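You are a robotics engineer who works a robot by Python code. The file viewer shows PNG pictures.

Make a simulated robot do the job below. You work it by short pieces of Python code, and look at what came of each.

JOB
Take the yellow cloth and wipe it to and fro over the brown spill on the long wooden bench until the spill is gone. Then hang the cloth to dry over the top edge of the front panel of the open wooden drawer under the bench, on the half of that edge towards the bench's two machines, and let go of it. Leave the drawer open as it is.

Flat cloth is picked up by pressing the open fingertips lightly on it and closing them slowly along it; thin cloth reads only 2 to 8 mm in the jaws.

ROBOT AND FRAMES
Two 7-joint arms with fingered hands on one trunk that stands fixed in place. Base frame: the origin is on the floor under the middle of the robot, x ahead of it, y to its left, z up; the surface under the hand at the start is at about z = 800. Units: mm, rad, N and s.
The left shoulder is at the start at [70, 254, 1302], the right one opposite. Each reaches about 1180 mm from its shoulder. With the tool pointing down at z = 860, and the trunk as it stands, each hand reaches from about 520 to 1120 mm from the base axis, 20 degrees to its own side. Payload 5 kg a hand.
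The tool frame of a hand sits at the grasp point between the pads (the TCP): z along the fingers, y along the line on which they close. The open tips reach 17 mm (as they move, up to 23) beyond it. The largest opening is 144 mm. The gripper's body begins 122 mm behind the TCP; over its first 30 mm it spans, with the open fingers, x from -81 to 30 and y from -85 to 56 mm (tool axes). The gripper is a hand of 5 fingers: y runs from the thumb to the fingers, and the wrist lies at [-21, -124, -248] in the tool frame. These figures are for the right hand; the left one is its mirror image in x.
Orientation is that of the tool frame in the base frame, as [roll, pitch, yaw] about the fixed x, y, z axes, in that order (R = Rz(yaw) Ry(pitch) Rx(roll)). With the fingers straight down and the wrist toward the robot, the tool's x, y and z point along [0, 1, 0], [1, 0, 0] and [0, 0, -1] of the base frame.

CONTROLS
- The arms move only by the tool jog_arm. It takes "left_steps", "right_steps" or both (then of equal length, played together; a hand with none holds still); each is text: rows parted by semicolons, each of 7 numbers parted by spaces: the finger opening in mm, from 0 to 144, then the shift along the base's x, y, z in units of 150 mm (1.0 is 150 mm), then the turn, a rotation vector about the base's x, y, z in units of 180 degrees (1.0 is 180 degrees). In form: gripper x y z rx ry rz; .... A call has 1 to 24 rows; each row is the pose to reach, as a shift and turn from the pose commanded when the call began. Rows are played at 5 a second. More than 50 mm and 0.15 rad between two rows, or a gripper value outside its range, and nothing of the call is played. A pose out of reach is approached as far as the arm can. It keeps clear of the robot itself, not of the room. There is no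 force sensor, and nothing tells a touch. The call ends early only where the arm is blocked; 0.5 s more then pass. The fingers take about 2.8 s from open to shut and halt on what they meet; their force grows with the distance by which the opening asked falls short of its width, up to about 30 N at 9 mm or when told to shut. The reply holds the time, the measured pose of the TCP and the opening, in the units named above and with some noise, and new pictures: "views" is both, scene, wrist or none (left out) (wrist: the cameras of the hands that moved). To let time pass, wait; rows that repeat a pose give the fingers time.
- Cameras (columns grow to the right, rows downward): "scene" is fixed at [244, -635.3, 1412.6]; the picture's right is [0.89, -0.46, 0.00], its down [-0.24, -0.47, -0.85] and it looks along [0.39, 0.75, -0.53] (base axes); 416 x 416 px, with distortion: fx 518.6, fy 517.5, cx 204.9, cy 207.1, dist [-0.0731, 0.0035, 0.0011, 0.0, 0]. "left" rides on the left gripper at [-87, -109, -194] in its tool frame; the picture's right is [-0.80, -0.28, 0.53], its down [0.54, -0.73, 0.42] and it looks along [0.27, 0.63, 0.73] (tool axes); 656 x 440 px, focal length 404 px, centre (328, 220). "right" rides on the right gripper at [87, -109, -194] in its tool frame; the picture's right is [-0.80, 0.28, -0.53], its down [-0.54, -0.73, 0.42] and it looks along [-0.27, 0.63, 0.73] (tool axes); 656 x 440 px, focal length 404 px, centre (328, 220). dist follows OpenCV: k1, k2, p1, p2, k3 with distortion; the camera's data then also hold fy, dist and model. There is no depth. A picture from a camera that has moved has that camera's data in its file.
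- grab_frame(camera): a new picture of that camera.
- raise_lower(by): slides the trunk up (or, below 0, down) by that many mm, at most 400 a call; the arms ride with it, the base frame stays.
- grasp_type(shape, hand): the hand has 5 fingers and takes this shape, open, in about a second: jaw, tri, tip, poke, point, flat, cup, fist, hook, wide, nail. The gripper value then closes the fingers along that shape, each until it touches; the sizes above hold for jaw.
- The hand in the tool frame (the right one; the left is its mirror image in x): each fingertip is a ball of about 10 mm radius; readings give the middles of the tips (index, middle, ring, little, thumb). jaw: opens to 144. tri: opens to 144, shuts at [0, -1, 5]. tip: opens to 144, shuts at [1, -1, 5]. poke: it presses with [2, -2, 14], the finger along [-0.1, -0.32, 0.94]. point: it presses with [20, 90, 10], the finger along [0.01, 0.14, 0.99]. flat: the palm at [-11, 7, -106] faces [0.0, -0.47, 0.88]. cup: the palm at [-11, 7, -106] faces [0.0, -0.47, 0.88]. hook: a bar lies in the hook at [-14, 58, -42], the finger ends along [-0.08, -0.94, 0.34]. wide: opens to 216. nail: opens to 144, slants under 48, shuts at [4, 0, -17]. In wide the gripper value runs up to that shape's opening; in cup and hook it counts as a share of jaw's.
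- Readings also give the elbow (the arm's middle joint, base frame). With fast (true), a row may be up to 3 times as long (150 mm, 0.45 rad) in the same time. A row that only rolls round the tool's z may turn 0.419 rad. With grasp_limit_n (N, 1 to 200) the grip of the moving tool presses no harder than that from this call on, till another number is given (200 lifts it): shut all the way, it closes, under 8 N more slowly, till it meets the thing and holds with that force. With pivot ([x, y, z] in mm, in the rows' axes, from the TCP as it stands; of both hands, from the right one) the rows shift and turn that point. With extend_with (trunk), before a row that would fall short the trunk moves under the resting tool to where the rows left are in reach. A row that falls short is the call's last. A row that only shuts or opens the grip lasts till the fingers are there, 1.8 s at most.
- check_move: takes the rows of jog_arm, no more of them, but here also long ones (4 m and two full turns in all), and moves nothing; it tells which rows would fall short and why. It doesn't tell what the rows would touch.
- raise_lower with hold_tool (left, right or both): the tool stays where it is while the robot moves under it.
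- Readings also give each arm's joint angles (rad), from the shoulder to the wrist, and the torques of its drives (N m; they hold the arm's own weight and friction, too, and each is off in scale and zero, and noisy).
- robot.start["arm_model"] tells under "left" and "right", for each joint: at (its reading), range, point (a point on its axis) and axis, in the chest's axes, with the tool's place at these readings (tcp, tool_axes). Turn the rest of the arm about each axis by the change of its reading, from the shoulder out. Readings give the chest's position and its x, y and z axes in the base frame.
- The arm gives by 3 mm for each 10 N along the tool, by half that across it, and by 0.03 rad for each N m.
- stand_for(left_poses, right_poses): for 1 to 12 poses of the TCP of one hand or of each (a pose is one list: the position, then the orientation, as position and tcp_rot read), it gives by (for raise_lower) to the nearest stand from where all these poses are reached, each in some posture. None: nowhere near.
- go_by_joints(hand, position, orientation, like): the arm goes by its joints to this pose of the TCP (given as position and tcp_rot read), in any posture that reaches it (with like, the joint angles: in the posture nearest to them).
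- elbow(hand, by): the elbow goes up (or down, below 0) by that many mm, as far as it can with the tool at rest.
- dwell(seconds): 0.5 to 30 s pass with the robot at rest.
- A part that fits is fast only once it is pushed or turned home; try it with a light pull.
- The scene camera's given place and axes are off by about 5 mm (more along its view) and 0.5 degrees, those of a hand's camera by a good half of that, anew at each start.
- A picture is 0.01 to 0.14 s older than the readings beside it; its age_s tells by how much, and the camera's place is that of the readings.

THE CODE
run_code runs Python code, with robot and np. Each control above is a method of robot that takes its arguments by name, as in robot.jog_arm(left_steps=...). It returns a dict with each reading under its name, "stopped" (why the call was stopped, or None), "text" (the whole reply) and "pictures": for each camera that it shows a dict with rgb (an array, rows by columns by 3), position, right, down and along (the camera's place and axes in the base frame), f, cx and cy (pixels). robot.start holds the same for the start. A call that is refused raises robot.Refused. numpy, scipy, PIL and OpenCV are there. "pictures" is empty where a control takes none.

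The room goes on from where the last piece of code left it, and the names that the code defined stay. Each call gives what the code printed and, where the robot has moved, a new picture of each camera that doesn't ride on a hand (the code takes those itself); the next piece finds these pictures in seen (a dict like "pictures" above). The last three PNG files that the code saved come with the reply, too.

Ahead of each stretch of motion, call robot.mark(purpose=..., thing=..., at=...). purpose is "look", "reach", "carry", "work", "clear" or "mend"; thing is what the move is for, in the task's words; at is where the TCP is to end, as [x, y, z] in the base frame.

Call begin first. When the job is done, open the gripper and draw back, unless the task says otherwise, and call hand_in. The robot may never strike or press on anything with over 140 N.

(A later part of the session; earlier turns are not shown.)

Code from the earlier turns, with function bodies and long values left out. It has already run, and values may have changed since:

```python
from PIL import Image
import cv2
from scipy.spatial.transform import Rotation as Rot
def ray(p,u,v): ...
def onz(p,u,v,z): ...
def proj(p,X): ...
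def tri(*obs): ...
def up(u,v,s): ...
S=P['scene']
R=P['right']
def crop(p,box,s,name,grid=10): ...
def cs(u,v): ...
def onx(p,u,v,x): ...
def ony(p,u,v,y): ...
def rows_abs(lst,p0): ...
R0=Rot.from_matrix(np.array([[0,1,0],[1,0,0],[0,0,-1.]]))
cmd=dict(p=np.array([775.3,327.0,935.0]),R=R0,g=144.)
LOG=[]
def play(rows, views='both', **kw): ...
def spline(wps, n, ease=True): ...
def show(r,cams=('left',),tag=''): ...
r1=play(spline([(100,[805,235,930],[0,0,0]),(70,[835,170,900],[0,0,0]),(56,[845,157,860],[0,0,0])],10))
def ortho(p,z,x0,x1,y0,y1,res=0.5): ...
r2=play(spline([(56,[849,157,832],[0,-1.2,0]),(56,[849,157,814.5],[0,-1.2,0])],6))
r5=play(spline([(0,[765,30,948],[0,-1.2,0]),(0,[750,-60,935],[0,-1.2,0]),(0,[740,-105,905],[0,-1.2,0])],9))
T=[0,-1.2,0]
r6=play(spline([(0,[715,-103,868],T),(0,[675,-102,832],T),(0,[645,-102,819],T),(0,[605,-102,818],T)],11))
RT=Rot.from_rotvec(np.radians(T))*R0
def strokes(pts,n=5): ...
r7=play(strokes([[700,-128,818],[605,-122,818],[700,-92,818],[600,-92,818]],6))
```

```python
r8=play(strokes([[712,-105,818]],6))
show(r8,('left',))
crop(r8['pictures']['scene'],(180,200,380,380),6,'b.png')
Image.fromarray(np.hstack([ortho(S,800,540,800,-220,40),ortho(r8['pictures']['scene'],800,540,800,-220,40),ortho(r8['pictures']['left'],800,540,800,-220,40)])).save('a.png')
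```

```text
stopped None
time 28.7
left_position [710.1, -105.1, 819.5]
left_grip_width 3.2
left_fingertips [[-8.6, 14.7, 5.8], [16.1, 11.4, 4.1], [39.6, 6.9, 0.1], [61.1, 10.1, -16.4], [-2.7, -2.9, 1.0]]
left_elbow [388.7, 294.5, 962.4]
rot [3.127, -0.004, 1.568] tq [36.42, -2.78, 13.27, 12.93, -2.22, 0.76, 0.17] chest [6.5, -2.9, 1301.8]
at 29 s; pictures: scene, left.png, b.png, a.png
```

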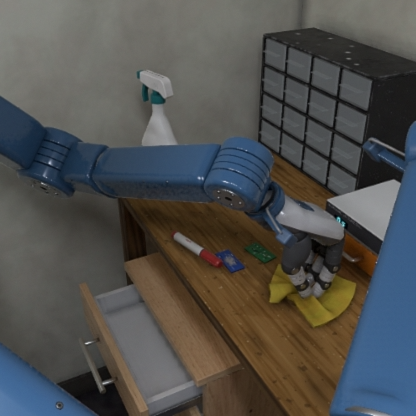

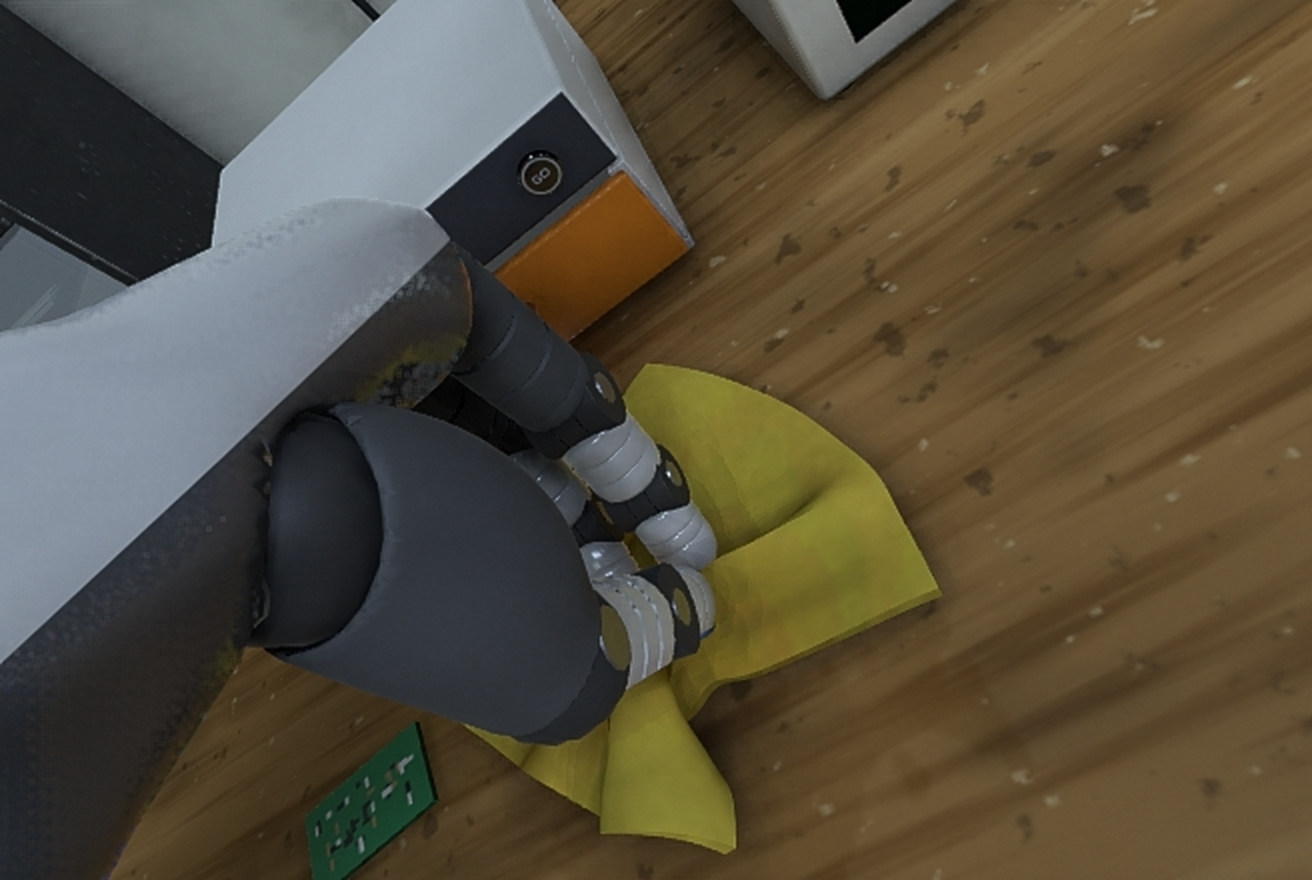

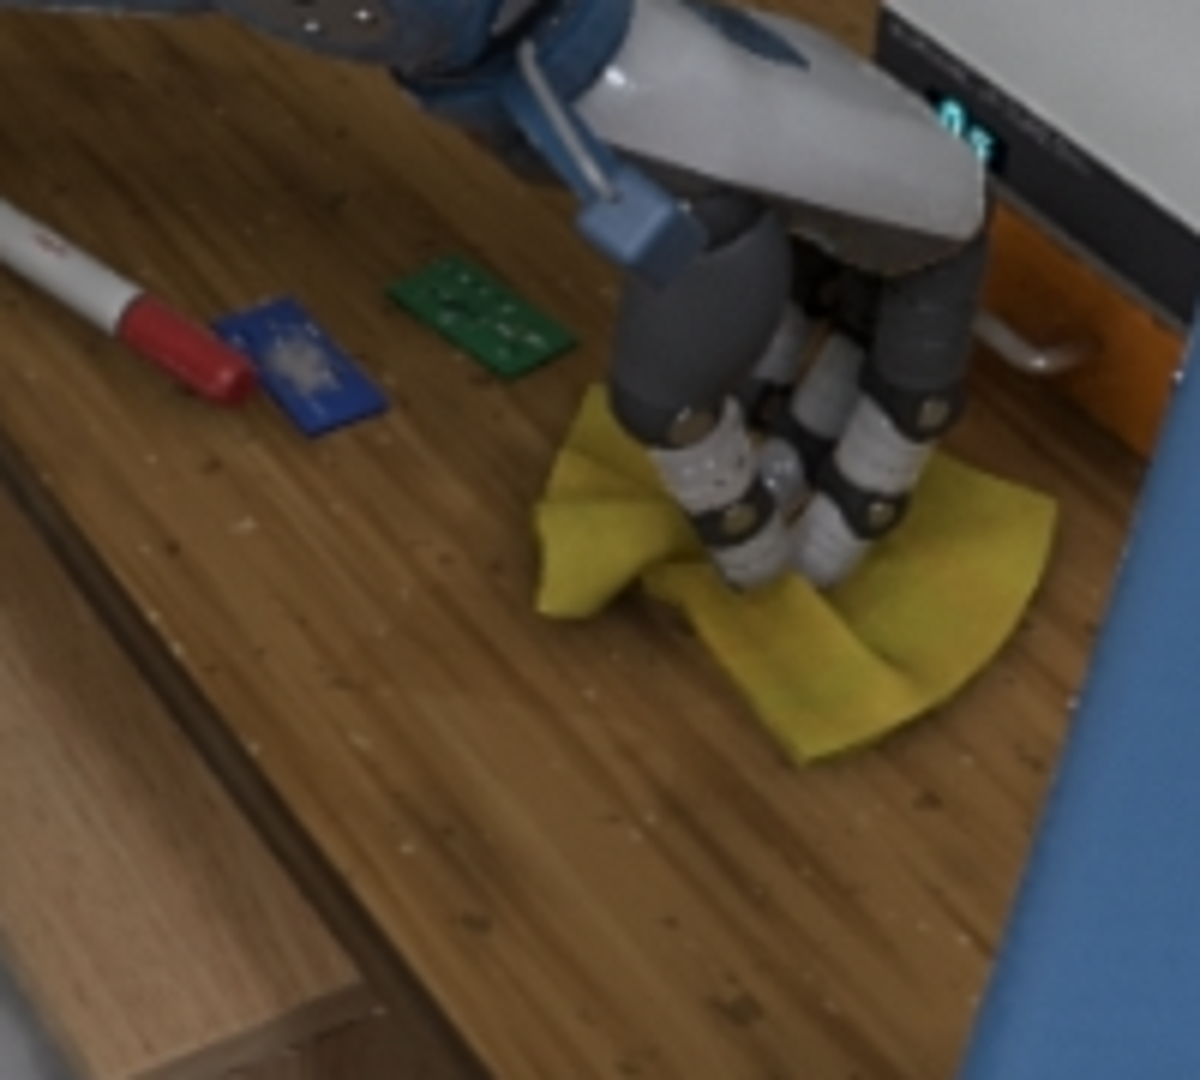

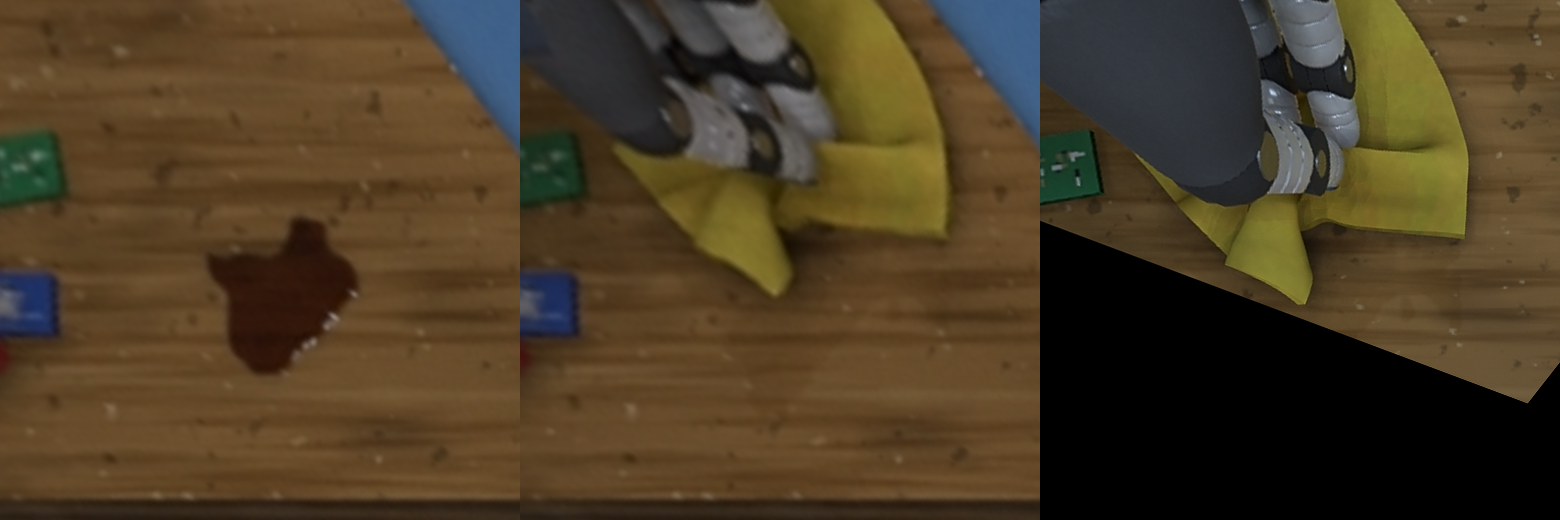

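```python
def avg(c,n=6):
    ps=[robot.grab_frame(camera=c)['pictures'][c] for _ in range(n)]
    p=dict(ps[0]); p['rgb']=np.mean([q['rgb'] for q in ps],0).astype(np.float32); return p
def enh(im,k=4):
    im=im.astype(np.float32); m=np.median(im.reshape(-1,3)[im.reshape(-1,3).sum(1)>30],0)
    return np.clip((im-m)*k+120,0,255).astype(np.uint8)
S8=avg('scene');L8=avg('left')
box=(540,800,-220,40)
ref=(ortho(r1['pictures']['scene'],800,*box).astype(np.float32)+ortho(S,800,*box)+ortho(r2['pictures']['scene'],800,*box))/3
def ratio(p):
    a=cv2.GaussianBlur(ortho(p,800,*box).astype(np.float32),(0,0),2);b=cv2.GaussianBlur(ref,(0,0),2)
    q=a/np.maximum(b,1); q/=np.median(q[380:480,380:500].reshape(-1,3),0)
    return np.clip(128+(q-1)*600,0,255).astype(np.uint8)
Image.fromarray(np.hstack([enh(ortho(S8,800,*box)),ratio(S8),enh(ortho(L8,800,*box))])).save('a.png')
```

```text
at 29 s; pictures: a.png
```

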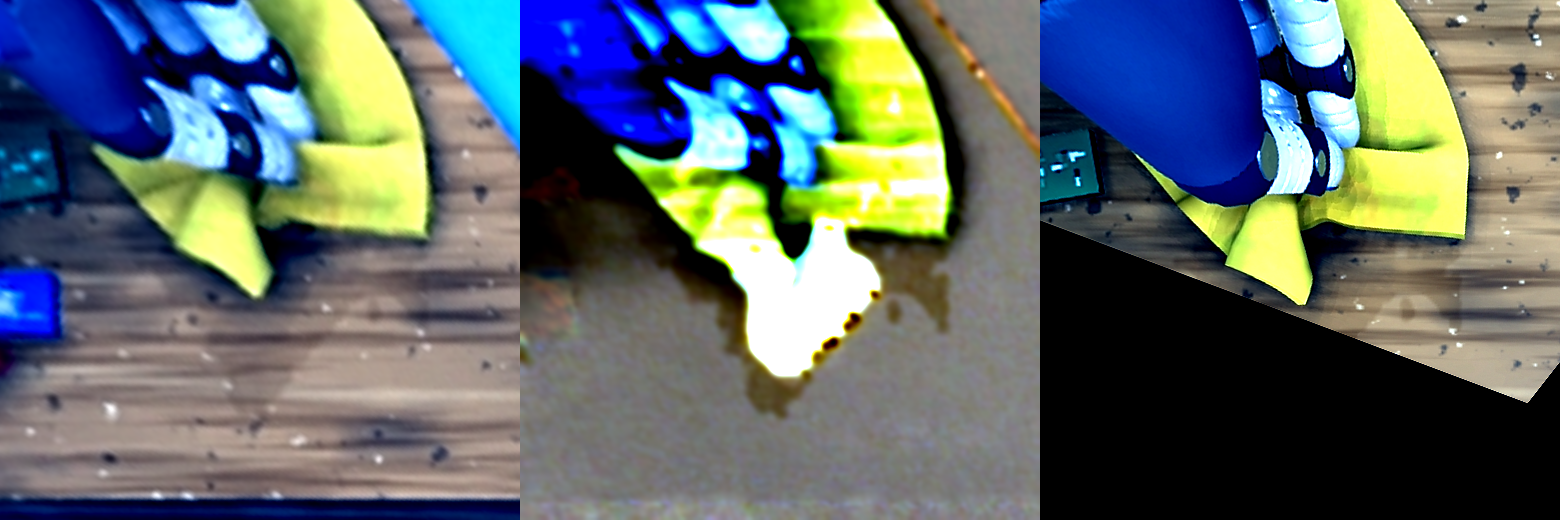

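```python
r9=play(strokes([[590,-95,817.5],[715,-140,817.5],[592,-135,817.5],[720,-110,817.5]],6))
S9=avg('scene');L9=avg('left')
show(r9,('left',))
Image.fromarray(np.hstack([enh(ortho(S9,800,*box)),ratio(S9),enh(ortho(L9,800,*box))])).save('a.png')
```

```text
stopped None
time 34.2
left_position [720.6, -108.7, 820.0]
left_grip_width 3.2
left_fingertips [[-8.6, 14.7, 5.8], [16.1, 11.4, 4.1], [39.6, 6.9, 0.1], [61.1, 10.1, -16.4], [-2.7, -2.9, 1.0]]
left_elbow [396.8, 286.8, 964.7]
rot [3.127, -0.004, 1.569] tq [37.43, -3.25, 13.88, 12.78, -2.31, 0.66, 0.12] chest [7.5, -2.8, 1303.1]
at 35 s; pictures: scene, left.png, a.png
```

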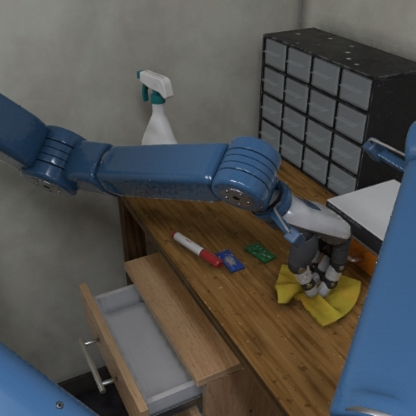

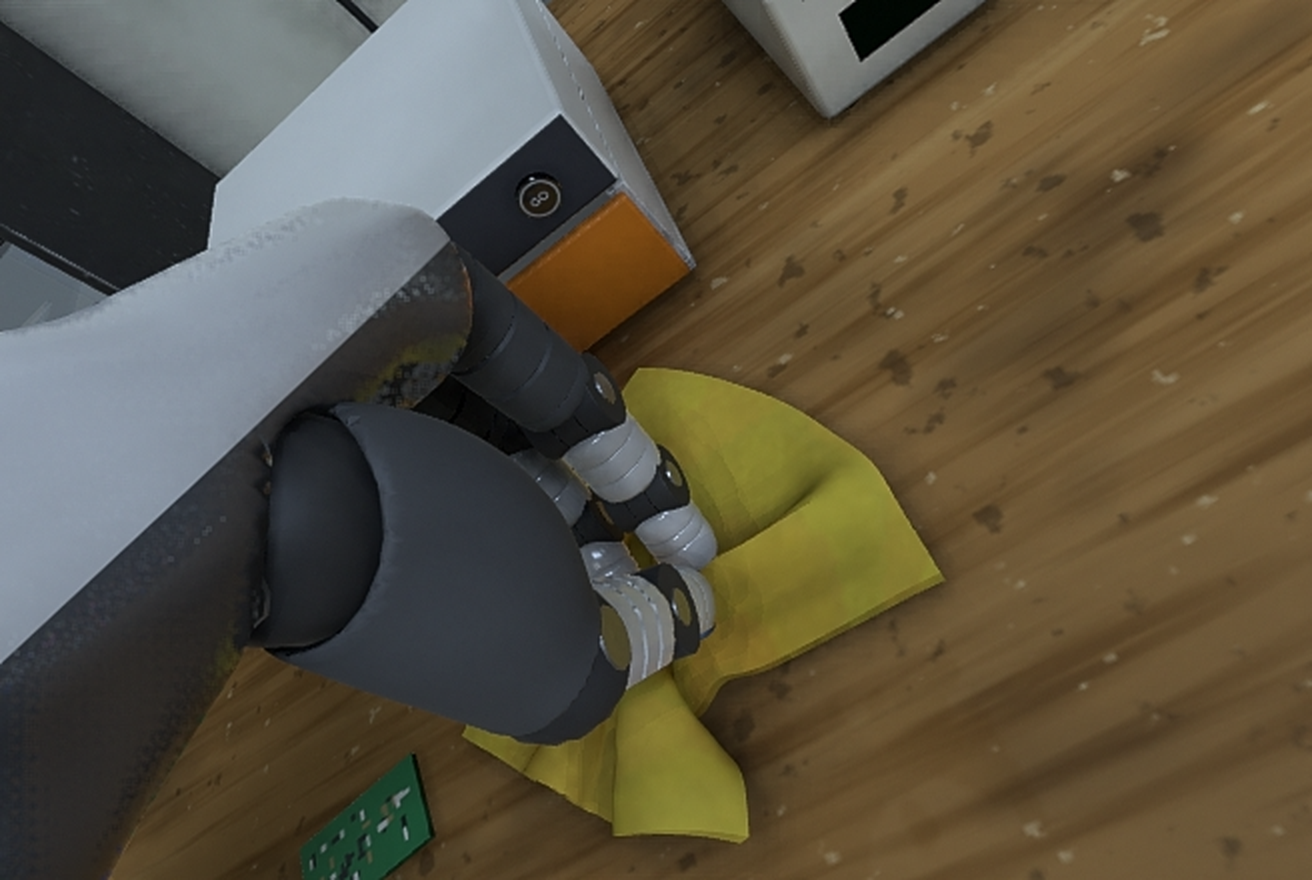

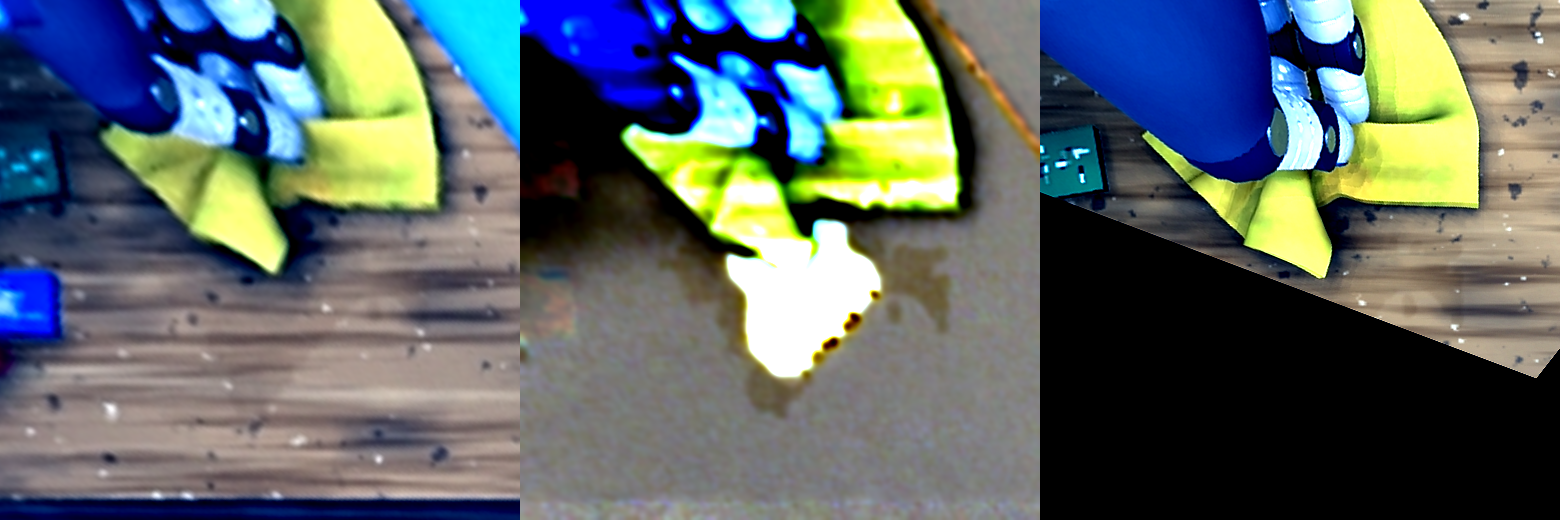

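```python
L7=r7['pictures']['left'];L6=r6['pictures']['left']
def xline(*obs):
    A=np.zeros((2,2));b=np.zeros(2)
    for p,u,v in obs:
        o,r=ray(p,u,v);o=o[1:];r=r[1:]/np.linalg.norm(r[1:]);M=np.eye(2)-np.outer(r,r);A+=M;b+=M@o
    return np.linalg.solve(A,b)
print(xline((S,*cs(825,845)),(L7,*up(826,876,2))), xline((S,*cs(1070,745)),(L7,*up(800,780,2))),xline((S,*cs(1070,745)),(L6,*up(795,812,2))))
print('under',xline((S,*cs(825,882)),(L7,*up(842,876,2))))
crop(L7,(330,330,530,440),6,'a.png')
# scene camera check against the hand's own tips
for r in (r7,r8):
    Rt=Rot.from_euler('xyz',r['left_tcp_rot']); X=np.array(r['left_position'])+Rt.apply(r['left_fingertips'])
    print((proj(r['pictures']['scene'],X[[0,4]])-[180,200]+.5)*6, (proj(r['pictures']['left'],X[[0,4]])+.5)*2)
```

```text
[-16.3  575.65] [-27.02 589.64] [-30.52 594.37]
under [-18.97 560.57]
[[449.01 642.63]
 [378.44 637.6 ]] [[688.14 553.83]
 [681.01 613.68]]
[[801.63 550.59]
 [741.62 545.34]] [[686.83 554.43]
 [680.6  608.97]]
at 35 s; pictures: a.png
```

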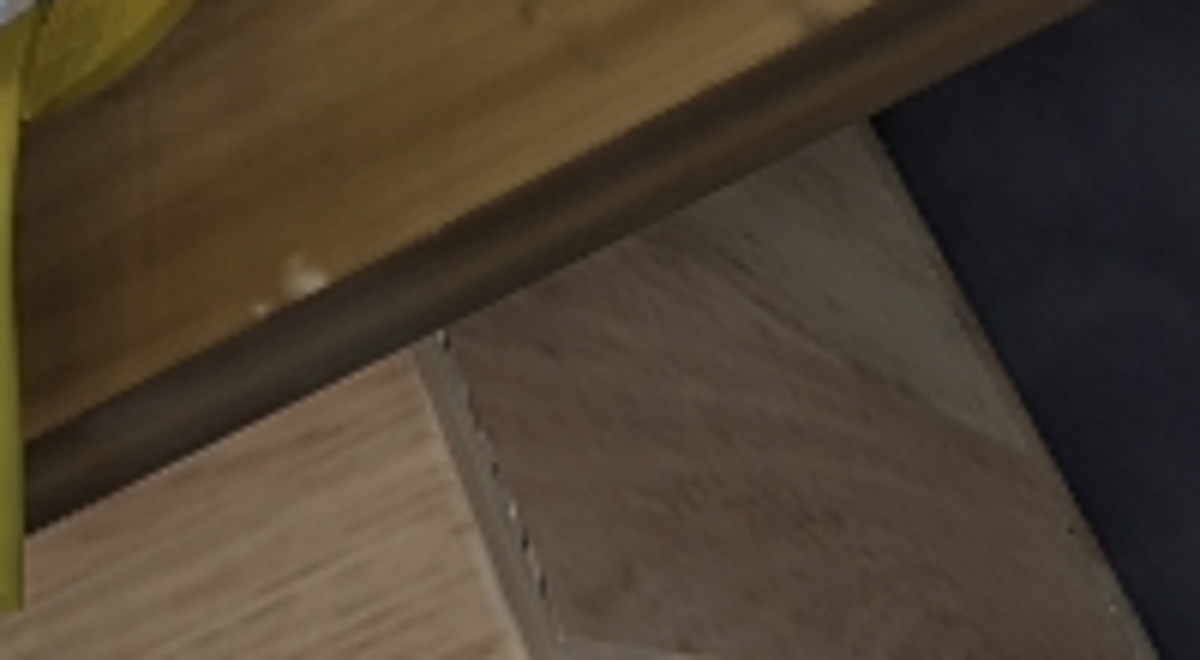

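```python
chk=robot.check_move(left_steps=rows_abs([(0,[620,-105,818],[0,0,0]),(0,[550,-90,900],[0,0,0]),(0,[470,70,800],[0,0,0]),(0,[470,80,640],[0,0,0]),(0,[420,80,590],[0,0,0]),(0,[380,80,570],[0,0,0]),(0,[380,80,700],[0,0,0])],cmd['p']))
print(chk['text'])
play(strokes([[610,-105,818]],6),views='none')
robot.mark(purpose='carry',thing='yellow cloth to the top edge of the drawer front',at=[410,80,590])
r10=play(spline([(0,[590,-103,860],T),(0,[545,-88,893],T),(0,[490,-35,885],T),(0,[468,40,830],T),(0,[465,75,760],T)],14))
show(r10,('left','scene'))
```

```text
every row is in reach
left fingertips at the last pose, as now bent (base frame): [[394.0, 71.0, 695.0], [390.0, 96.0, 697.0], [386.0, 119.0, 701.0], [388.0, 141.0, 718.0], [376.0, 77.0, 700.0]]
stopped None
time 36.6
left_position [608.3, -104.7, 820.6]
left_grip_width 3.2
left_fingertips [[-8.6, 14.7, 5.8], [16.1, 11.4, 4.1], [39.6, 6.9, 0.1], [61.1, 10.1, -16.4], [-2.7, -2.9, 1.0]]
left_elbow [350.3, 310.3, 928.6]
rot [3.123, -0.001, 1.572] tq [31.29, -4.93, 12.64, 13.46, -1.63, 0.48, 0.09] chest [7.1, -2.7, 1303.1]
stopped stopped in row 13 (left hand): the arm was blocked; the commanded pose is now the measured one
time 39.8
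left_position [463.7, 52.1, 807.6]
left_grip_width 3.2
left_fingertips [[-8.6, 14.7, 5.8], [16.1, 11.4, 4.1], [39.6, 6.9, 0.1], [61.1, 10.1, -16.4], [-2.7, -2.9, 1.0]]
left_elbow [242.9, 481.0, 931.3]
rot [3.125, -0.001, 1.57] tq [22.89, 7.78, 11.92, 15.01, -2.46, 0.43, 0.15] chest [6.5, -2.3, 1302.7]
at 40 s; pictures: scene, left.png, scene.png
```

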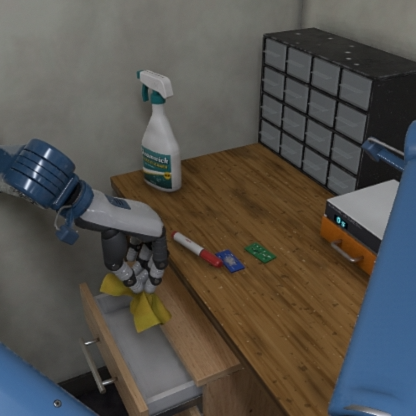

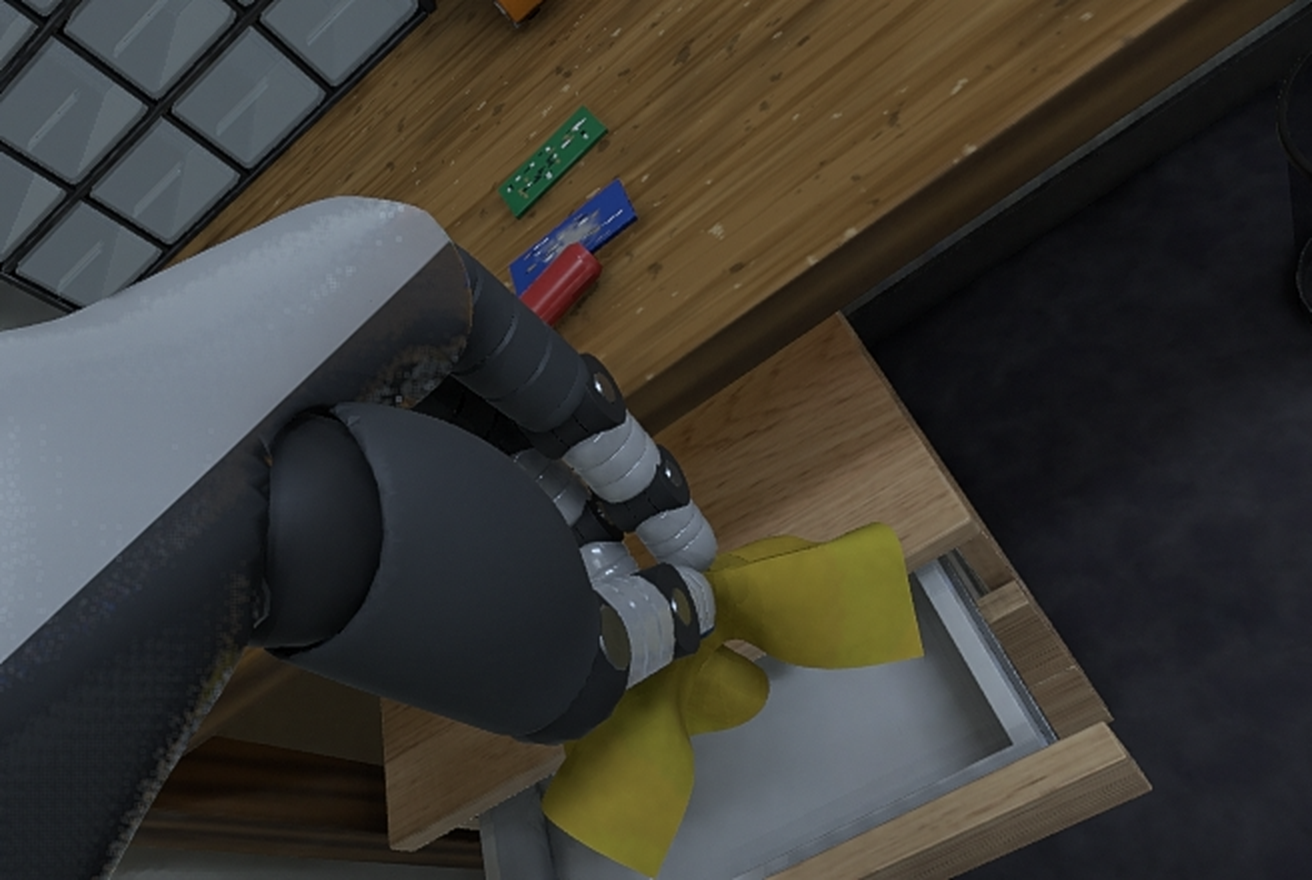

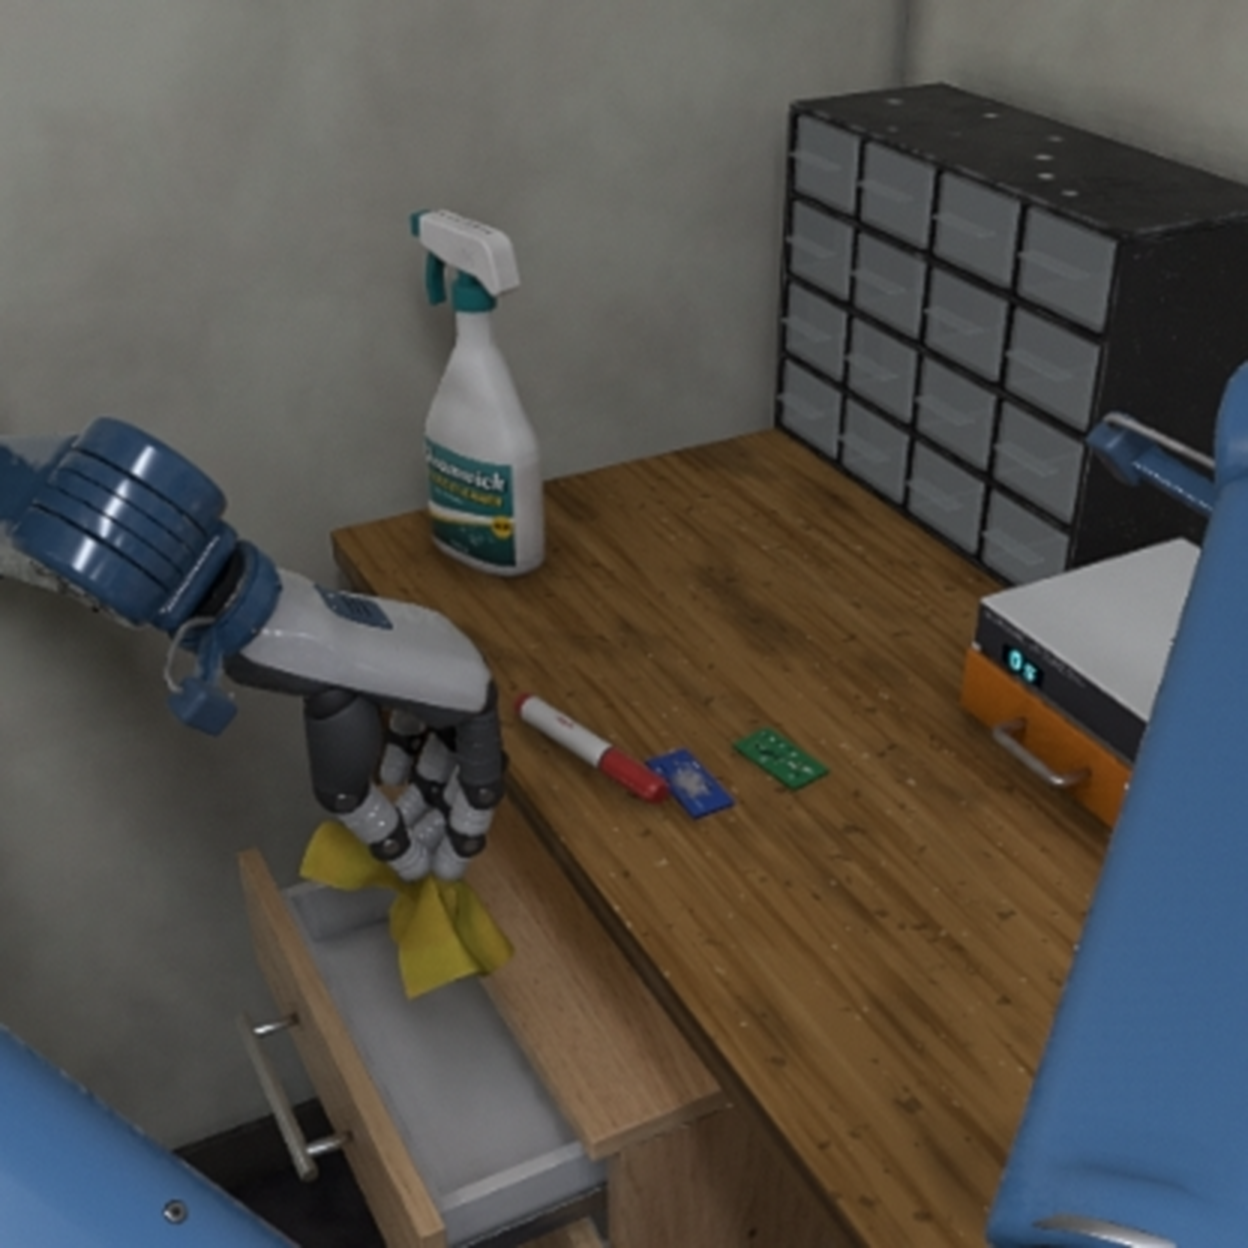

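```python
print(r10['text'])
cmd['p']=np.array(r10['left_position']); cmd['R']=Rot.from_euler('xyz',r10['left_tcp_rot'])
L10=avg('left');S10=avg('scene')
for q in (L10,S10): q['rgb']=q['rgb'].round().astype(np.uint8)
print('skirt top z=80',onz(S,*cs(20,850),80),onz(S,*cs(270,760),80),'bottom',onz(S,*cs(110,925),0),onz(S,*cs(290,855),0))
print('wall corner at x=1140',onx(S,*up(905,60,3),1140))
print('back wall',onz(R,*up(600,165,2),800),onz(R,*up(480,65,2),800))
print('panel in',tri((S,*cs(526,1015)),(L10,*up(1106,724,2))))
print('panel out',tri((S,*cs(482,1030)),(L10,*up(1131,757,2))))
print('ped near',tri((S,*cs(825,845)),(L10,*up(968,518,2))))
print('ped far',tri((S,*cs(385,137)),(L10,*up(389,835,2))))
crop(L10,(400,240,640,440),5,'a.png')
crop(S10,(60,240,260,416),6,'b.png')
```

```text
time: 39.8
left_position: [463.7, 52.1, 807.6]
left_tcp_rot: [3.125, -0.001, 1.57]
left_grip_width: 3.2
left_shape: jaw
left_fingertips: [[-8.6, 14.7, 5.8], [16.1, 11.4, 4.1], [39.6, 6.9, 0.1], [61.1, 10.1, -16.4], [-2.7, -2.9, 1.0]]
left_joint angles: [0.396, 0.572, -1.155, 2.379, -0.035, -1.752, 1.218]
left_joint torques: [22.89, 7.78, 11.92, 15.01, -2.46, 0.43, 0.15]
left_elbow: [242.9, 481.0, 931.3]
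right_position: [805.1, -314.5, 934.3]
right_tcp_rot: [3.141, 0.0, 1.57]
right_grip_width: 143.7
right_shape: jaw
right_fingertips: [[9.3, 81.1, 5.4], [-16.4, 82.0, 5.7], [-38.6, 83.0, -0.4], [-61.0, 80.3, -26.8], [-0.5, -83.0, 2.6]]
right_joint angles: [0.7, 0.724, -0.583, 1.782, 0.628, -1.414, 0.579]
right_joint torques: [49.93, 10.07, 19.03, 7.07, -1.02, 2.21, -0.33]
right_elbow: [324.1, -548.7, 1044.2]
left joints allow a turn about the tool's z of: [5.411, -0.349]
trunk travel left (down, up): [-400.0, 540.0]
chest position: [6.5, -2.3, 1302.7]
chest axes: [[1.0, 0.0003, -0.0045], [-0.0003, 1.0, 0.0015], [0.0045, -0.0015, 1.0]]
stopped in row 13 (left hand): the arm was blocked; the commanded pose is now the measured one
skirt top z=80 [341.92 539.98  80.  ] [480.59 539.29  80.  ] bottom [379.05 537.63   0.  ] [483.16 539.11   0.  ]
wall corner at x=1140 [1140.    530.72 1111.5 ]
back wall [1145.41 -241.59  800.  ] [1150.97 -147.53  800.  ]
panel in (array([433.59, -28.32, 568.74]), [0.0, 0.0])
panel out (array([417.8 , -29.43, 571.71]), [0.5, 0.5])
ped near (array([540.69, -28.63, 592.93]), [1.0, 1.0])
ped far (array([531.02, 353.49, 626.73]), [3.6, 3.6])
at 48 s; pictures: a.png, b.png
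```

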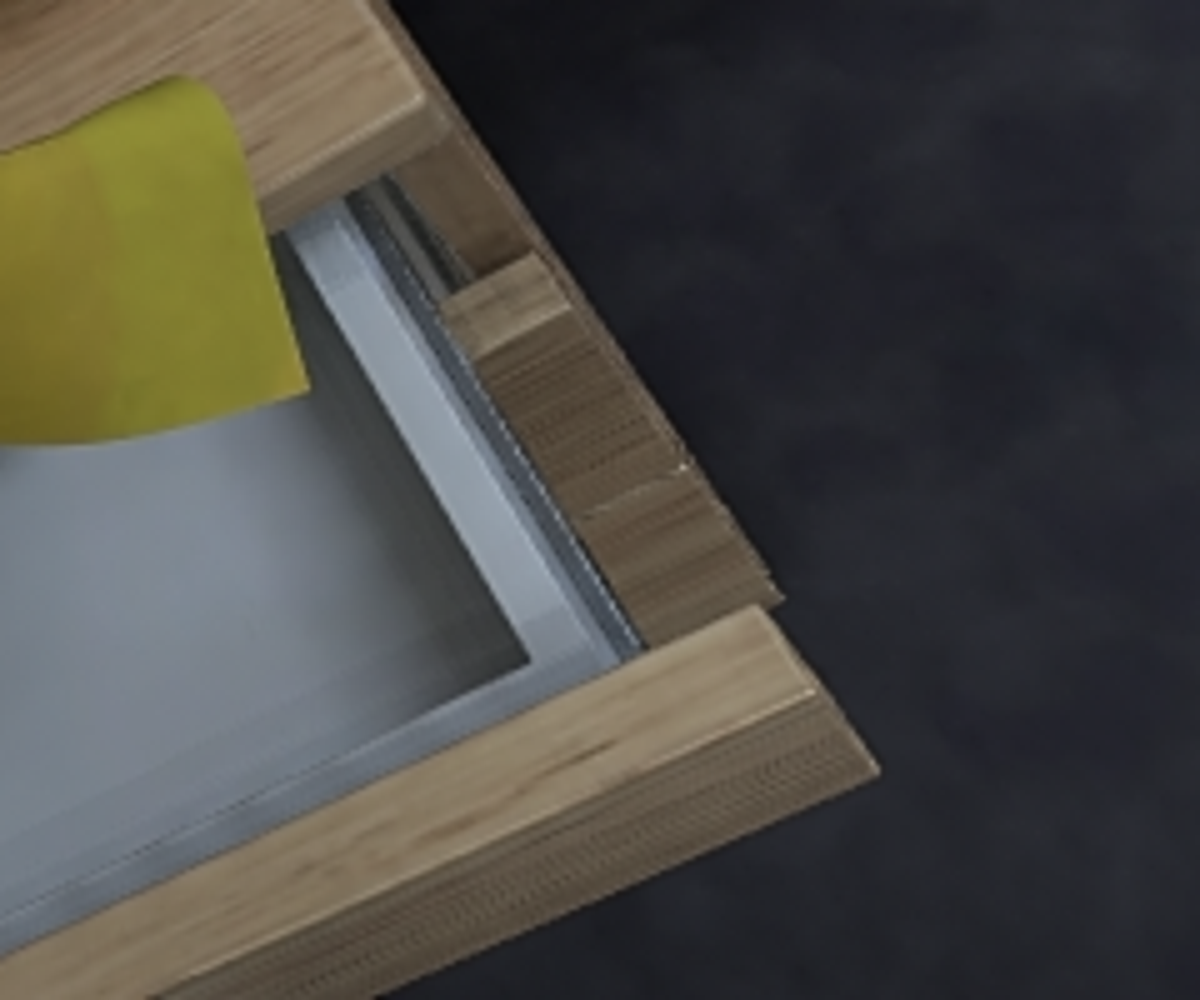

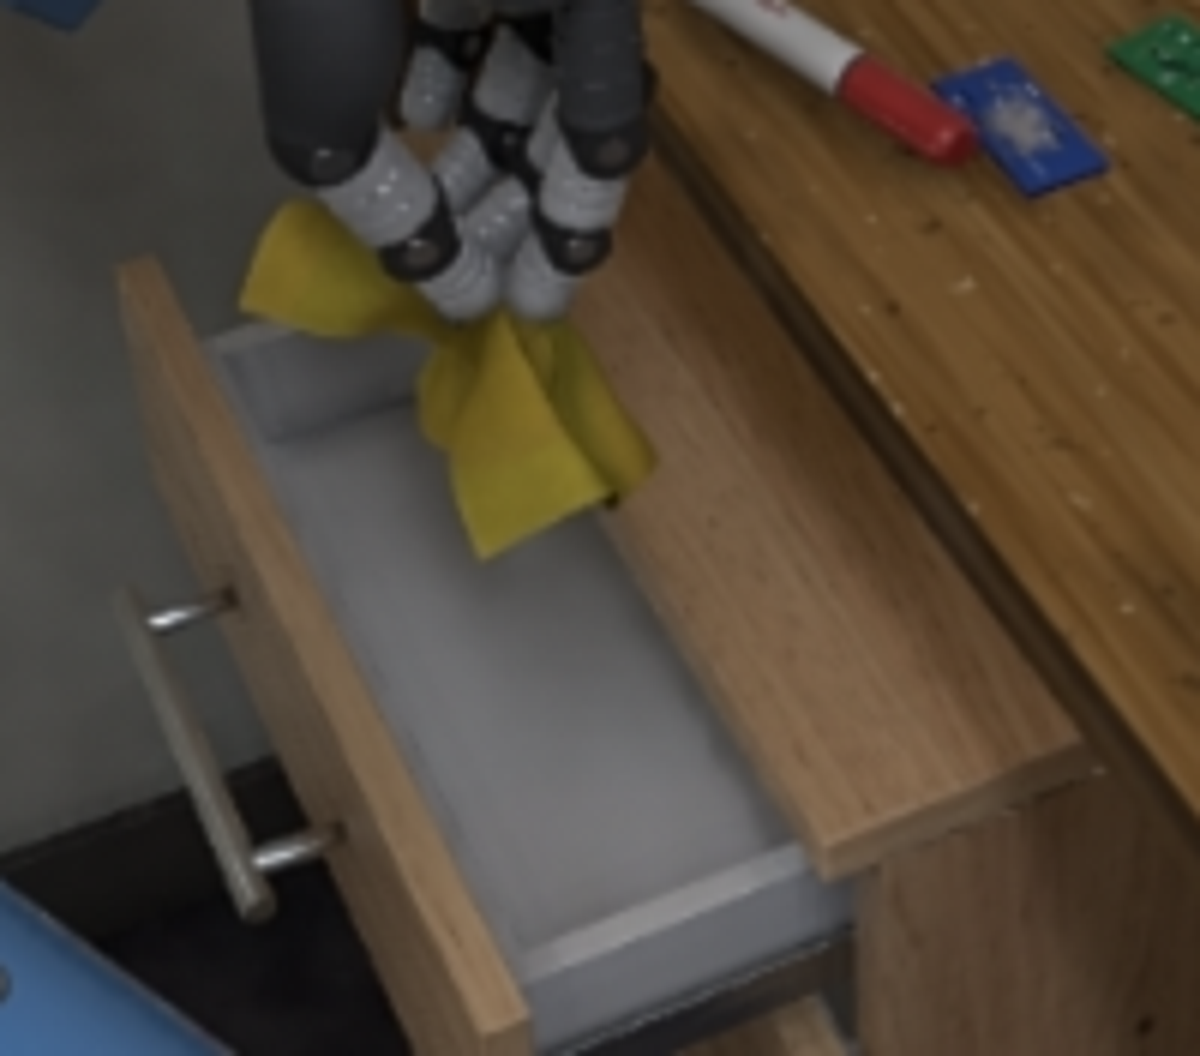

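```python
from scipy.optimize import least_squares
def mkfk(side):
    M=robot.start['arm_model'][side]
    at=np.array(M['at']);pt=np.array(M['point']);ax=np.array(M['axis']);ax/=np.linalg.norm(ax,axis=1)[:,None]
    def fk(q,dz=0):
        Rm=np.eye(3);t=np.zeros(3);J=[]
        for i in range(7):
            J.append(Rm@pt[i]+t)
            Ri=Rot.from_rotvec(ax[i]*(q[i]-at[i])).as_matrix()
            t=Rm@(pt[i]-Ri@pt[i])+t;Rm=Rm@Ri
        C=np.array(robot.start['chest axes']).T;c=np.array(robot.start['chest position'])+[0,0,dz]
        return C@(Rm@np.array(M['tcp'])+t)+c, C@Rm@np.array(M['tool_axes']).T, np.array(J)@C.T+c
    return fk,np.array(M['range'])
fk,rng=mkfk('left');fkR,rngR=mkfk('right')
q0=np.array(r10['left_joint angles'])
print(fk(q0))
for r in LOG: print(np.array(r['left_position']),np.array(r['left_joint angles']),r['left_elbow'])
def ik(p,Rr,q3,dz,qi,fk=fk):
    def f(x):
        q=np.r_[x[:2],q3,x[2:]];a,b,_=fk(q,dz)
        return np.r_[a-p,300*Rot.from_matrix(b@Rr.as_matrix().T).as_rotvec()]
    s=least_squares(f,np.r_[qi[:2],qi[3:]]);q=np.r_[s.x[:2],q3,s.x[2:]]
    return q,np.linalg.norm(s.fun)
for dz in (0,150,250):
  for p in ([464,52,808],[475,65,700],[475,65,620],[400,65,595]):
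    print('dz',dz,p)
    for q3 in (-1.5,-1.2,-0.9,-0.6):
        q,e=ik(np.array(p),RT,q3,dz,q0); print('   ',q,round(e,1),fk(q,dz)[2][3].round(), 'ok' if np.all((q>rng[:,0])&(q<rng[:,1])) else 'LIM')
```

```text
(array([459.98,  53.49, 809.97]), array([[ 0.  ,  1.  ,  0.02],
       [ 1.  , -0.  , -0.  ],
       [-0.  ,  0.02, -1.  ]]), array([[  69.6 ,  171.8 , 1303.18],
       [  69.6 ,  253.8 , 1303.1 ],
       [ 115.09,  329.86, 1194.21],
       [ 241.23,  480.07,  929.51],
       [ 284.81,  346.18,  951.76],
       [ 330.3 ,   75.11, 1055.46],
       [ 364.4 ,   75.02, 1012.25]]))
[844.1 158.  861.2] [ 0.6   0.24 -0.43  1.61  0.19 -1.47  0.43] [355.2, 348.6, 941.5]
[846.3 156.9 820.1] [ 0.56  0.23 -0.43  1.56  0.17 -1.36  0.43] [336.3, 347.2, 930.4]
[846.8 157.2 819.2] [ 0.55  0.23 -0.43  1.57  0.16 -1.36  0.43] [338.8, 347.1, 927.2]
[794.2 118.2 946.5] [ 0.62  0.21 -0.45  1.82  0.17 -1.68  0.48] [364.2, 338.1, 947.5]
[ 737.2 -102.9  905.9] [ 0.81  0.12 -0.98  1.71  0.19 -1.69  1.  ] [421.5, 281.1, 995.6]
[ 603.5 -100.8  821.1] [ 0.61  0.2  -1.13  1.94  0.02 -1.73  1.14] [347.2, 316.4, 927.6]
[596.8 -90.9 820.6] [ 0.6   0.22 -1.13  1.97  0.03 -1.74  1.14] [341.4, 321.4, 928.4]
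[ 710.1 -105.1  819.5] [ 0.72  0.15 -1.06  1.69  0.12 -1.58  1.06] [388.7, 294.5, 962.4]
[ 720.6 -108.7  820. ] [ 0.73  0.14 -1.06  1.66  0.13 -1.57  1.06] [396.8, 286.8, 964.7]
[ 608.3 -104.7  820.6] [ 0.61  0.19 -1.12  1.92  0.03 -1.72  1.13] [350.3, 310.3, 928.6]
[463.7  52.1 807.6] [ 0.4   0.57 -1.16  2.38 -0.04 -1.75  1.22] [242.9, 481.0, 931.3]
dz 0 [464, 52, 808]
    [ 0.74  0.64 -1.5   2.37  0.12 -1.73  1.53] 0.0 [ 340.  505. 1013.] ok
    [ 0.45  0.58 -1.2   2.37 -0.01 -1.75  1.26] 0.0 [257. 484. 940.] ok
    [ 0.15  0.43 -0.9   2.37 -0.16 -1.72  0.94] 0.0 [156. 425. 875.] ok
    [-0.15  0.12 -0.6   2.37 -0.35 -1.6   0.5 ] 0.0 [ 29. 291. 837.] ok
dz 0 [475, 65, 700]
    [ 0.59  0.66 -1.5   2.17 -0.03 -1.51  1.52] 0.0 [290. 515. 981.] ok
    [ 0.32  0.61 -1.2   2.17 -0.12 -1.49  1.28] 0.0 [208. 497. 927.] ok
    [ 0.06  0.48 -0.9   2.17 -0.21 -1.44  1.  ] 0.0 [116. 447. 878.] ok
    [-0.19  0.23 -0.6   2.17 -0.32 -1.35  0.64] 0.0 [ 11. 343. 846.] ok
dz 0 [475, 65, 620]
    [ 0.5   0.63 -1.5   2.01 -0.12 -1.37  1.54] 0.0 [263. 502. 955.] ok
    [ 0.25  0.59 -1.2   2.01 -0.2  -1.33  1.31] 0.0 [182. 485. 911.] ok
    [ 0.    0.46 -0.9   2.01 -0.28 -1.27  1.04] 0.0 [ 93. 438. 872.] ok
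    [-0.22  0.24 -0.6   2.01 -0.35 -1.16  0.71] 0.0 [ -2. 345. 848.] ok
dz 0 [400, 65, 595]
    [ 0.35  0.64 -1.5   2.04 -0.28 -1.39  1.56] 0.0 [207. 505. 932.] ok
    [ 0.09  0.59 -1.2   2.04 -0.36 -1.32  1.34] 0.0 [119. 488. 900.] ok
    [-0.16  0.47 -0.9   2.04 -0.42 -1.22  1.08] 0.0 [ 24. 441. 875.] ok
    [-0.39  0.24 -0.6   2.04 -0.46 -1.07  0.75] 0.0 [-76. 345. 866.] ok
dz 150 [464, 52, 808]
    [ 0.52  0.62 -1.5   2.09 -0.1  -1.46  1.52] 0.0 [ 272.  499. 1107.] ok
    [ 0.26  0.57 -1.2   2.09 -0.19 -1.43  1.28] 0.0 [ 186.  480. 1059.] ok
    [-0.    0.44 -0.9   2.09 -0.29 -1.36  1.01] 0.0 [  91.  430. 1019.] ok
    [-0.24  0.2  -0.6   2.09 -0.37 -1.24  0.66] 0.0 [-12. 327. 997.] ok
dz 150 [475, 65, 700]
    [ 0.44  0.59 -1.5   1.84 -0.2  -1.25  1.57] 0.0 [ 246.  485. 1085.] ok
    [ 0.2   0.54 -1.2   1.84 -0.27 -1.19  1.35] 0.0 [ 167.  468. 1047.] ok
    [-0.02  0.43 -0.9   1.84 -0.34 -1.12  1.09] 0.0 [  82.  423. 1016.] ok
    [-0.22  0.22 -0.6   1.84 -0.39 -1.01  0.77] 0.0 [ -3. 339. 997.] ok
dz 150 [475, 65, 620]
    [ 0.39  0.52 -1.5   1.63 -0.27 -1.1   1.63] 0.0 [ 232.  456. 1062.] ok
    [ 0.17  0.48 -1.2   1.63 -0.35 -1.04  1.41] 0.0 [ 157.  440. 1031.] ok
    [-0.03  0.37 -0.9   1.63 -0.41 -0.96  1.16] 0.0 [  80.  398. 1007.] ok
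    [-0.2   0.19 -0.6   1.63 -0.45 -0.85  0.85] 0.0 [  7. 324. 993.] ok
dz 150 [400, 65, 595]
    [ 0.27  0.52 -1.5   1.64 -0.41 -1.12  1.69] 0.0 [ 183.  458. 1046.] ok
    [ 0.05  0.48 -1.2   1.64 -0.49 -1.03  1.48] 0.0 [ 104.  442. 1024.] ok
    [-0.15  0.38 -0.9   1.64 -0.55 -0.92  1.24] 0.0 [  24.  400. 1010.] ok
    [-0.33  0.2  -0.6   1.64 -0.58 -0.78  0.94] 0.0 [ -51.  325. 1005.] ok
dz 250 [464, 52, 808]
    [ 0.43  0.57 -1.5   1.86 -0.21 -1.28  1.57] 0.0 [ 244.  478. 1179.] ok
    [ 0.19  0.53 -1.2   1.86 -0.29 -1.23  1.34] 0.0 [ 161.  461. 1142.] ok
    [-0.04  0.41 -0.9   1.86 -0.36 -1.15  1.08] 0.0 [  73.  414. 1112.] ok
    [-0.25  0.2  -0.6   1.86 -0.42 -1.03  0.75] 0.0 [ -15.  326. 1097.] ok
dz 250 [475, 65, 700]
    [ 0.38  0.5  -1.5   1.57 -0.29 -1.07  1.65] 0.0 [ 229.  447. 1156.] ok
    [ 0.17  0.46 -1.2   1.57 -0.37 -1.    1.43] 0.0 [ 156.  431. 1127.] ok
    [-0.02  0.35 -0.9   1.57 -0.43 -0.92  1.18] 0.0 [  81.  391. 1104.] ok
    [-0.19  0.18 -0.6   1.57 -0.47 -0.8   0.88] 0.0 [  11.  319. 1092.] ok
dz 250 [475, 65, 620]
    [ 0.34  0.4  -1.5   1.3  -0.38 -0.92  1.74] 0.0 [ 220.  402. 1134.] ok
    [ 0.16  0.36 -1.2   1.3  -0.47 -0.84  1.53] 0.0 [ 155.  388. 1112.] ok
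    [ 0.    0.27 -0.9   1.3  -0.54 -0.75  1.29] 0.0 [  92.  353. 1095.] ok
    [-0.13  0.13 -0.6   1.3  -0.59 -0.64  1.02] 0.0 [  37.  295. 1087.] ok
dz 250 [400, 65, 595]
    [ 0.23  0.4  -1.5   1.3  -0.51 -0.94  1.82] 0.0 [ 175.  403. 1121.] ok
    [ 0.06  0.36 -1.2   1.3  -0.61 -0.84  1.62] 0.0 [ 108.  389. 1105.] ok
    [-0.11  0.27 -0.9   1.3  -0.7  -0.73  1.41] 0.0 [  43.  353. 1095.] ok
    [-0.24  0.13 -0.6   1.3  -0.75 -0.59  1.15] 0.0 [ -13.  295. 1093.] ok
at 48 s; pictures: none, as the robot has not moved
```

```python
def jac(q,dz=0):
    a,b,_=fk(q,dz);J=np.zeros((6,7))
    for i in range(7):
        d=np.zeros(7);d[i]=1e-5;a2,b2,_=fk(q+d,dz)
        J[:,i]=np.r_[(a2-a),300*Rot.from_matrix(b2@b.T).as_rotvec()]/1e-5
    return J,a,b
def sim(q,pts,dz=0,W=np.ones(7)):
    q=np.array(q,float);out=[]
    for p,Rr in pts:
        for k in range(200):
            J,a,b=jac(q,dz);e=np.r_[np.array(p)-a,300*Rot.from_matrix(Rr.as_matrix()@b.T).as_rotvec()]
            n=np.linalg.norm(e)
            if n<0.1:break
            e*=min(1,8/n); q=q+W*(np.linalg.pinv(J*W)@e)
        out.append((q.copy(),fk(q,dz)[2][3]))
    return out
qs=[np.array(robot.start['left_joint angles'])]+[np.array(r['left_joint angles']) for r in LOG]
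for i,r in enumerate(LOG):
    a,b,_=fk(qs[i+1])
    o=sim(qs[i],[(a,Rot.from_matrix(b))])[0]
    print(o[0],qs[i+1])
qe,_=ik(np.array([464,52,808]),RT,-0.75,0,q0);print(qe,fk(qe)[2][3])
for o in sim(qe,[([475,65,700],RT),([475,65,620],RT),([400,65,595],RT),([390,65,700],RT)]):print(o)
```

```text
[ 0.6   0.23 -0.42  1.61  0.19 -1.47  0.42] [ 0.6   0.24 -0.43  1.61  0.19 -1.47  0.43]
[ 0.56  0.24 -0.44  1.56  0.17 -1.36  0.43] [ 0.56  0.23 -0.43  1.56  0.17 -1.36  0.43]
[ 0.55  0.23 -0.43  1.57  0.16 -1.36  0.43] [ 0.55  0.23 -0.43  1.57  0.16 -1.36  0.43]
[ 0.62  0.21 -0.44  1.82  0.16 -1.68  0.47] [ 0.62  0.21 -0.45  1.82  0.17 -1.68  0.48]
[ 0.61 -0.06 -0.71  1.71 -0.09 -1.7   0.7 ] [ 0.81  0.12 -0.98  1.71  0.19 -1.69  1.  ]
[ 0.61  0.2  -1.13  1.94  0.02 -1.73  1.14] [ 0.61  0.2  -1.13  1.94  0.02 -1.73  1.14]
[ 0.6   0.22 -1.13  1.97  0.03 -1.74  1.14] [ 0.6   0.22 -1.13  1.97  0.03 -1.74  1.14]
[ 0.72  0.15 -1.06  1.69  0.12 -1.58  1.06] [ 0.72  0.15 -1.06  1.69  0.12 -1.58  1.06]
[ 0.73  0.14 -1.05  1.66  0.12 -1.57  1.05] [ 0.73  0.14 -1.06  1.66  0.13 -1.57  1.06]
[ 0.62  0.19 -1.13  1.92  0.03 -1.72  1.14] [ 0.61  0.19 -1.12  1.92  0.03 -1.72  1.13]
[ 0.39  0.57 -1.15  2.38 -0.04 -1.75  1.21] [ 0.4   0.57 -1.16  2.38 -0.04 -1.75  1.22]
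[-0.    0.3  -0.75  2.37 -0.25 -1.68  0.74] [ 95.07 371.26 849.48]
(array([-0.08,  0.37, -0.74,  2.17, -0.27, -1.4 ,  0.83]), array([ 61.4 , 401.54, 857.76]))
(array([-0.11,  0.37, -0.76,  2.01, -0.31, -1.22,  0.9 ]), array([ 47.98, 401.36, 858.15]))
(array([-0.24,  0.4 , -0.8 ,  2.04, -0.44, -1.17,  0.98]), array([-11.17, 414.35, 869.6 ]))
(array([-0.24,  0.41, -0.79,  2.29, -0.4 , -1.39,  0.87]), array([ -9.75, 416.53, 870.16]))
at 48 s; pictures: none, as the robot has not moved
```

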